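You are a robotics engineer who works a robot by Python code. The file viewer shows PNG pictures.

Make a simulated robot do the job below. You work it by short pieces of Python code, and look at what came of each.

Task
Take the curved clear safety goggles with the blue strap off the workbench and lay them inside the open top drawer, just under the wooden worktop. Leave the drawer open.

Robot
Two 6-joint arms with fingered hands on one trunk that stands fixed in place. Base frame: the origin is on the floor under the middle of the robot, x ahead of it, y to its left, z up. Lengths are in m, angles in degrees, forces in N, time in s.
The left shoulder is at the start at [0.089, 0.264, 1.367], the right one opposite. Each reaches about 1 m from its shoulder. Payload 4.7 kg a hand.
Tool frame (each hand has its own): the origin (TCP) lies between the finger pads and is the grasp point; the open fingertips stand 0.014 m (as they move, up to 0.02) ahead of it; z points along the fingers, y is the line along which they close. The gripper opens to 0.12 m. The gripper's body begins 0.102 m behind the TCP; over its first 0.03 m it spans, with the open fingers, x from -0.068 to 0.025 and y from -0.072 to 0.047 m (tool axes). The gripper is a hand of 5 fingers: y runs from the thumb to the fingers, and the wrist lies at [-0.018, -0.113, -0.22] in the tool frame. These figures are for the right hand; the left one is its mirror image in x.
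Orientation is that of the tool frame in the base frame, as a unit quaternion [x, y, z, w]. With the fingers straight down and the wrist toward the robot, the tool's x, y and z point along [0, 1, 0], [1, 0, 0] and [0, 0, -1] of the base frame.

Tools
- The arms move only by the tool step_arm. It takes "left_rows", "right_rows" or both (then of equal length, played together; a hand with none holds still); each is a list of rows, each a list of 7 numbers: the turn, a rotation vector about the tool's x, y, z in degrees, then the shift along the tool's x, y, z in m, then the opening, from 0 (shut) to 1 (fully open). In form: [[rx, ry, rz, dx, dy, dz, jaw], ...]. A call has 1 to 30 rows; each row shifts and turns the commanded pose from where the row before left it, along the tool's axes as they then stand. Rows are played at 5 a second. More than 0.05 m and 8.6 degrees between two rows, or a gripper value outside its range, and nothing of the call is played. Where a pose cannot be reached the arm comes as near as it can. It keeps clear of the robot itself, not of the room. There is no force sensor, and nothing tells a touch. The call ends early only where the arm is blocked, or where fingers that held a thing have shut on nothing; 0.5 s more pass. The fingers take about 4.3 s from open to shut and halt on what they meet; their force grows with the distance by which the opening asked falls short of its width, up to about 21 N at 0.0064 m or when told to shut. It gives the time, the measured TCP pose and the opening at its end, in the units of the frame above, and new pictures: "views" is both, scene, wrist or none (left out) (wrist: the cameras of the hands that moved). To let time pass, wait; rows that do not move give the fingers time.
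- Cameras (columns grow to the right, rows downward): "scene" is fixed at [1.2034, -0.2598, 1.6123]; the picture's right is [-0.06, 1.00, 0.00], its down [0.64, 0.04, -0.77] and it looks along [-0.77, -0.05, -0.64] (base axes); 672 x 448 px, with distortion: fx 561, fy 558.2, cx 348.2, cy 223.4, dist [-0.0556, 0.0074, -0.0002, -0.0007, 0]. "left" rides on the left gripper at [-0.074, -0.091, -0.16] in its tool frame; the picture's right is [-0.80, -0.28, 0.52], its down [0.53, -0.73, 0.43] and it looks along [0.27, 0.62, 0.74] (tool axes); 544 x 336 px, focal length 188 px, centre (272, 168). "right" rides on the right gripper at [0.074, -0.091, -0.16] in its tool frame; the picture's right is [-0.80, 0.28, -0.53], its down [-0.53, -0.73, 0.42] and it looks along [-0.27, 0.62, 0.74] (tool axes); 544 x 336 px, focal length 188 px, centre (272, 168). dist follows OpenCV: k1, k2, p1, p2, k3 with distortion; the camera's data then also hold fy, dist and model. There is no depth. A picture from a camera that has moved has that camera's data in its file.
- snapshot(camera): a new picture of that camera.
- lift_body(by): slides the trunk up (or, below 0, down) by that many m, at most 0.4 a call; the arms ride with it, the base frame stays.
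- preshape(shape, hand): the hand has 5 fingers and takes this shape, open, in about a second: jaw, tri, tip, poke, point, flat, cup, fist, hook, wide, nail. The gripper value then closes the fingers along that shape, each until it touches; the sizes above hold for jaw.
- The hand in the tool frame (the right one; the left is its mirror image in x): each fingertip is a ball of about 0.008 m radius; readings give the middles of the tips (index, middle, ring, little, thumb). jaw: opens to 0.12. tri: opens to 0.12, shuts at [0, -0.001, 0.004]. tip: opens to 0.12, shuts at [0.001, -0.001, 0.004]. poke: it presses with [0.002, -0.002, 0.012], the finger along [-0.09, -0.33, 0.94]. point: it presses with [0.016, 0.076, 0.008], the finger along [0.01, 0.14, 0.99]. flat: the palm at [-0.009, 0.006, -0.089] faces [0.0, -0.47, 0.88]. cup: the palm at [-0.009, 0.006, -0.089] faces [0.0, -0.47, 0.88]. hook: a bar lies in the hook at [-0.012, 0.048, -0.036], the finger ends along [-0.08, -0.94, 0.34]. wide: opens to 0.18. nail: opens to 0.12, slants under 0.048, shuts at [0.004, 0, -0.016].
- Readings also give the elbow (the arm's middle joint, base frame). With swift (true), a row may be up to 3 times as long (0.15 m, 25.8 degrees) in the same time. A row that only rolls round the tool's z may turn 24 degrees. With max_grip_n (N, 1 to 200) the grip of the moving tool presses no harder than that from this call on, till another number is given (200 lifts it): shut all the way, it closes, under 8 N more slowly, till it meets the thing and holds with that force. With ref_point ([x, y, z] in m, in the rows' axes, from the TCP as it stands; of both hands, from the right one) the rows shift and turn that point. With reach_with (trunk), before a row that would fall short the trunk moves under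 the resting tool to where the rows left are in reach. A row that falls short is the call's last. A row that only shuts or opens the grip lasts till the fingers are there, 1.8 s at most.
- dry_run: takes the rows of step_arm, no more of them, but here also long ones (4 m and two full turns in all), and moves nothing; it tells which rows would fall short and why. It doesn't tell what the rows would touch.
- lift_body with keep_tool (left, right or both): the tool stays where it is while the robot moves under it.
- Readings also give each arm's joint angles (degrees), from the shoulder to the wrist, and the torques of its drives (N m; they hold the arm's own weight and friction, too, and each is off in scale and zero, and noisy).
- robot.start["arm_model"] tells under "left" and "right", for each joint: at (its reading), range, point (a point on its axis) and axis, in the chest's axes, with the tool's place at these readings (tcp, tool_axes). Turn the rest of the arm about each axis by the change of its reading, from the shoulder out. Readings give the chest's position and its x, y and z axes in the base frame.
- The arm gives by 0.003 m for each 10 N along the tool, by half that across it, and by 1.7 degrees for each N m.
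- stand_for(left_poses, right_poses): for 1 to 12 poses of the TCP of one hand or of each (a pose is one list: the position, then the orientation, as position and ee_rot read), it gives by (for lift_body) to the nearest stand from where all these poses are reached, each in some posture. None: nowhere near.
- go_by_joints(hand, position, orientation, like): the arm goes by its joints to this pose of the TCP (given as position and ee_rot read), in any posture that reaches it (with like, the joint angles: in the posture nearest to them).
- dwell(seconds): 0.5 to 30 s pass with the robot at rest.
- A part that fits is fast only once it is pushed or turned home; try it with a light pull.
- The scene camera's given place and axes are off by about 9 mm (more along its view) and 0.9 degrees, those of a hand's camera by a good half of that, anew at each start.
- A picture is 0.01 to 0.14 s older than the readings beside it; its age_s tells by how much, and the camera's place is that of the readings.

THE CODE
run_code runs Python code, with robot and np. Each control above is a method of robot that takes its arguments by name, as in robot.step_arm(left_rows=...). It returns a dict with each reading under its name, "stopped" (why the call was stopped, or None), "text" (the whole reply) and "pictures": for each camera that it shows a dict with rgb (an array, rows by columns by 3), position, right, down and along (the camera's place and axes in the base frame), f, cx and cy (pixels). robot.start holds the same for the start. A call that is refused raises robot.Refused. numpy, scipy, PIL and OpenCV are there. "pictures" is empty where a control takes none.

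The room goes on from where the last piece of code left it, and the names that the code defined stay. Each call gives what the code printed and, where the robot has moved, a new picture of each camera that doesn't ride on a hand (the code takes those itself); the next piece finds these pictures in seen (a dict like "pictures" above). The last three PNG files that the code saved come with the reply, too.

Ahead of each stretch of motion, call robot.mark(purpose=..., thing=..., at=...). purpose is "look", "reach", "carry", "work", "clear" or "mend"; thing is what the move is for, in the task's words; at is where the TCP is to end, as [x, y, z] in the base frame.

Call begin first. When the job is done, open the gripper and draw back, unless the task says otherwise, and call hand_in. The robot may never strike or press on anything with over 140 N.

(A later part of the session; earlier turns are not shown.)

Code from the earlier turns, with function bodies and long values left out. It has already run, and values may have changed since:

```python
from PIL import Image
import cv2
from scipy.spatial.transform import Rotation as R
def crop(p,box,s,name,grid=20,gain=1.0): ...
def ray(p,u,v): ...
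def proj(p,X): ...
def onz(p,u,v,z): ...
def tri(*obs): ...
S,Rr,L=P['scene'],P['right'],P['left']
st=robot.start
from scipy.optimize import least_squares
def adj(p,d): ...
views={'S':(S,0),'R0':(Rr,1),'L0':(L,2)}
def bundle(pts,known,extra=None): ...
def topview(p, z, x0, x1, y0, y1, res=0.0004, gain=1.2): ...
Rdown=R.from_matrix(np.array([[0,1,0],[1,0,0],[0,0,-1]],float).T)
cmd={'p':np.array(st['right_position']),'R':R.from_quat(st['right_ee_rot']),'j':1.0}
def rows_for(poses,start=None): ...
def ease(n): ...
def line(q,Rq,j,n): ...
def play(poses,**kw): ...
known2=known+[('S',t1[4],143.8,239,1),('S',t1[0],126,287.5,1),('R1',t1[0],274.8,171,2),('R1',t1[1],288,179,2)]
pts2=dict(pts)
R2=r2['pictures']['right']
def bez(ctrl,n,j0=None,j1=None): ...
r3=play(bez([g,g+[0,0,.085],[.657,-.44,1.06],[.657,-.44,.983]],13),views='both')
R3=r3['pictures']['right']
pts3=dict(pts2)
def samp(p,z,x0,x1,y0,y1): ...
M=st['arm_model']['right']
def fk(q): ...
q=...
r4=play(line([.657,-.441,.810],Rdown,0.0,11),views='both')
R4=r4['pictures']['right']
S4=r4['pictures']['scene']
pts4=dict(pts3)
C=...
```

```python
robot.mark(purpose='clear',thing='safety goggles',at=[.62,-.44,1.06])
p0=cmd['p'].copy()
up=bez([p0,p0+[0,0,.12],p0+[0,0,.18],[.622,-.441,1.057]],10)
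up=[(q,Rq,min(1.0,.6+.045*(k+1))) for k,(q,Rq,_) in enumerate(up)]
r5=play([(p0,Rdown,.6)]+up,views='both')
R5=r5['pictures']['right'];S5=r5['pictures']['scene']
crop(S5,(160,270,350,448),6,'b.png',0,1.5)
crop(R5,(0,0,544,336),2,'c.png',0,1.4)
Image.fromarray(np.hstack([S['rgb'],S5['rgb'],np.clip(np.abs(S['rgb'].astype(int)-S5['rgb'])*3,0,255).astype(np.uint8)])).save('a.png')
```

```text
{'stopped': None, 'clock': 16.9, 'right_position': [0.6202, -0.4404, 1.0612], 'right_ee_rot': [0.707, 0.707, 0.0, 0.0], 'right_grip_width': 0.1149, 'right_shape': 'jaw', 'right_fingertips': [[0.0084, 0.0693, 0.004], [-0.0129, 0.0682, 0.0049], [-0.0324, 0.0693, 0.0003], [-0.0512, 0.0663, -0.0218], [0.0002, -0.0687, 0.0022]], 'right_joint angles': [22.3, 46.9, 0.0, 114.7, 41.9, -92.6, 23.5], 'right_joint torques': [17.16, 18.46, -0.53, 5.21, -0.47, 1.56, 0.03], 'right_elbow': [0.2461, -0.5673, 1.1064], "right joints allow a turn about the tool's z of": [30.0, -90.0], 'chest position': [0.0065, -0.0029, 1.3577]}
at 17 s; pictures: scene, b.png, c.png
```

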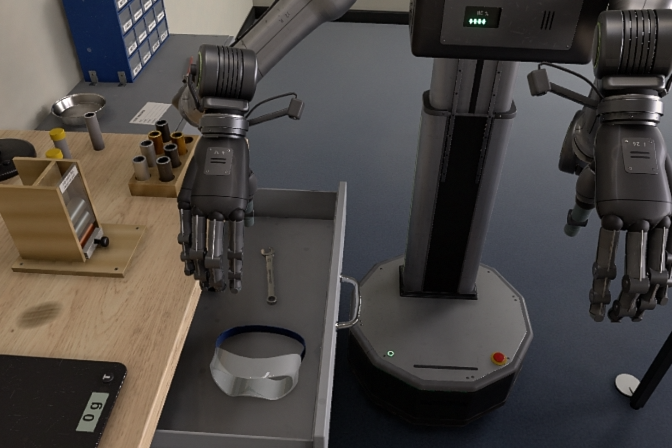

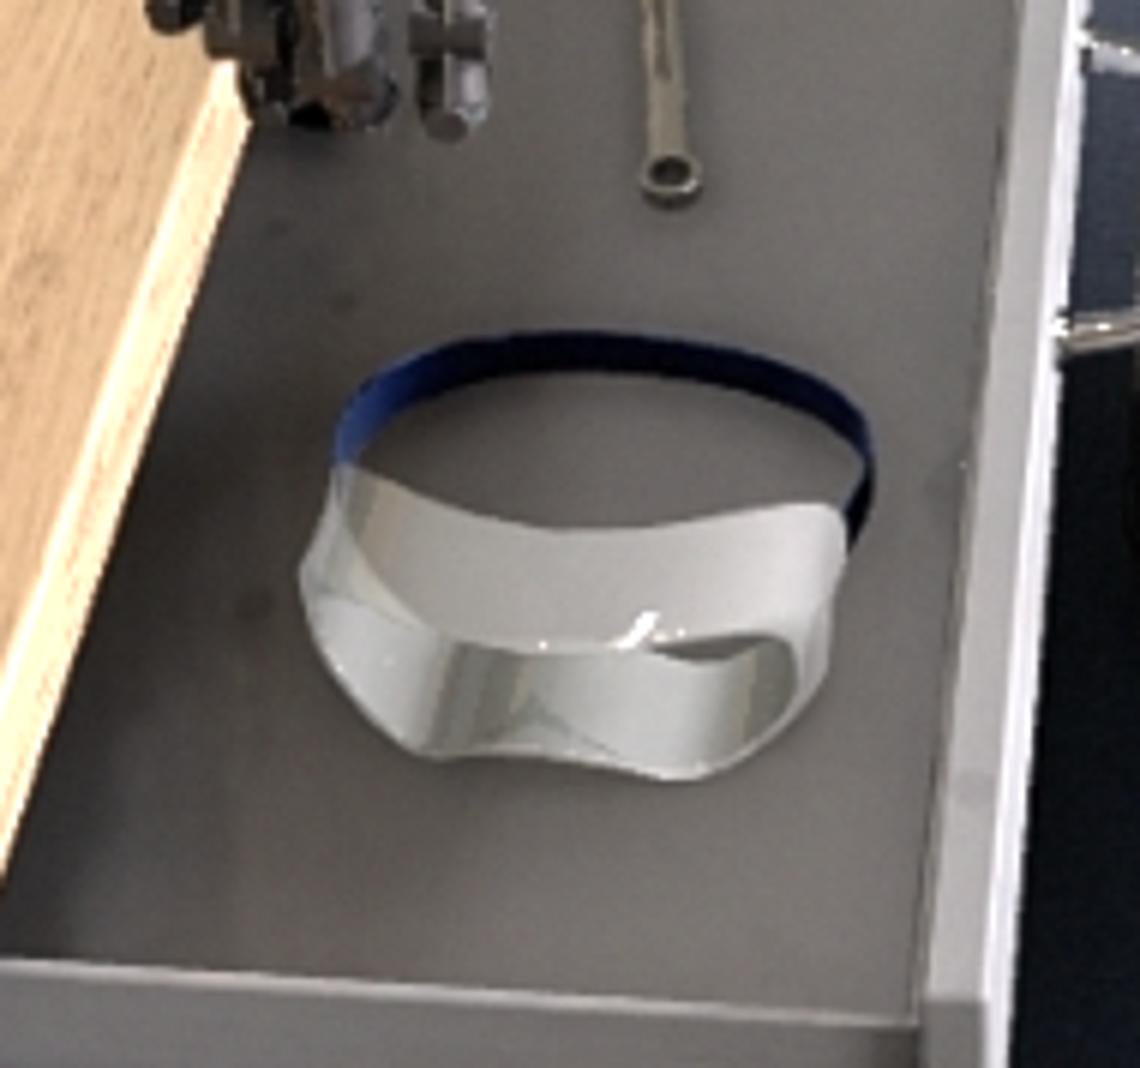

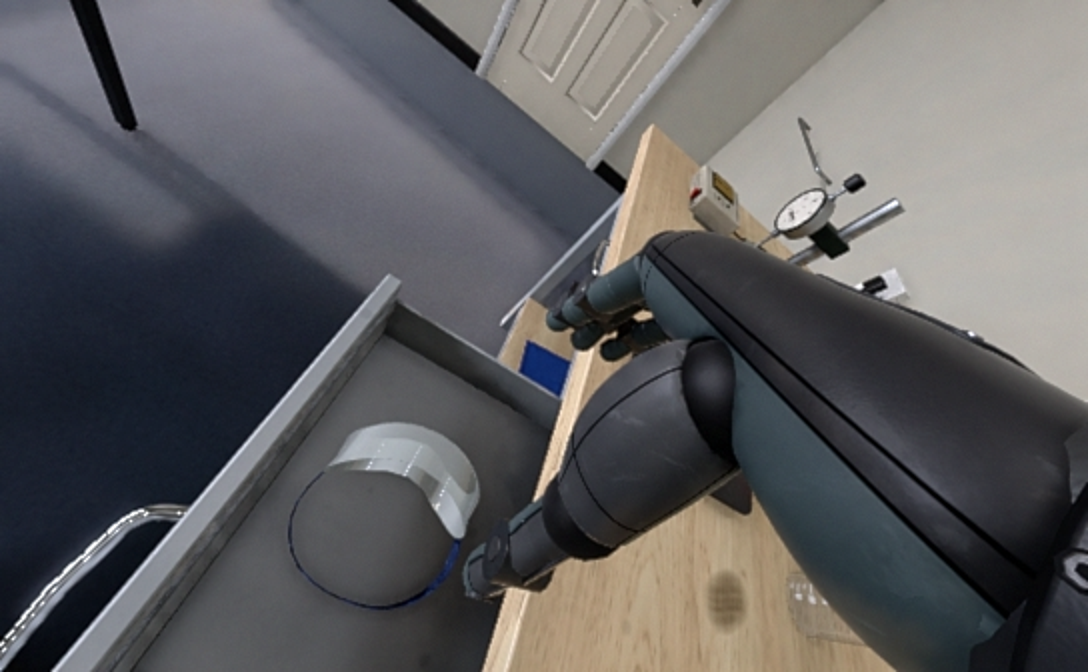

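Request:
hand_in()

```text
Handed in.
```

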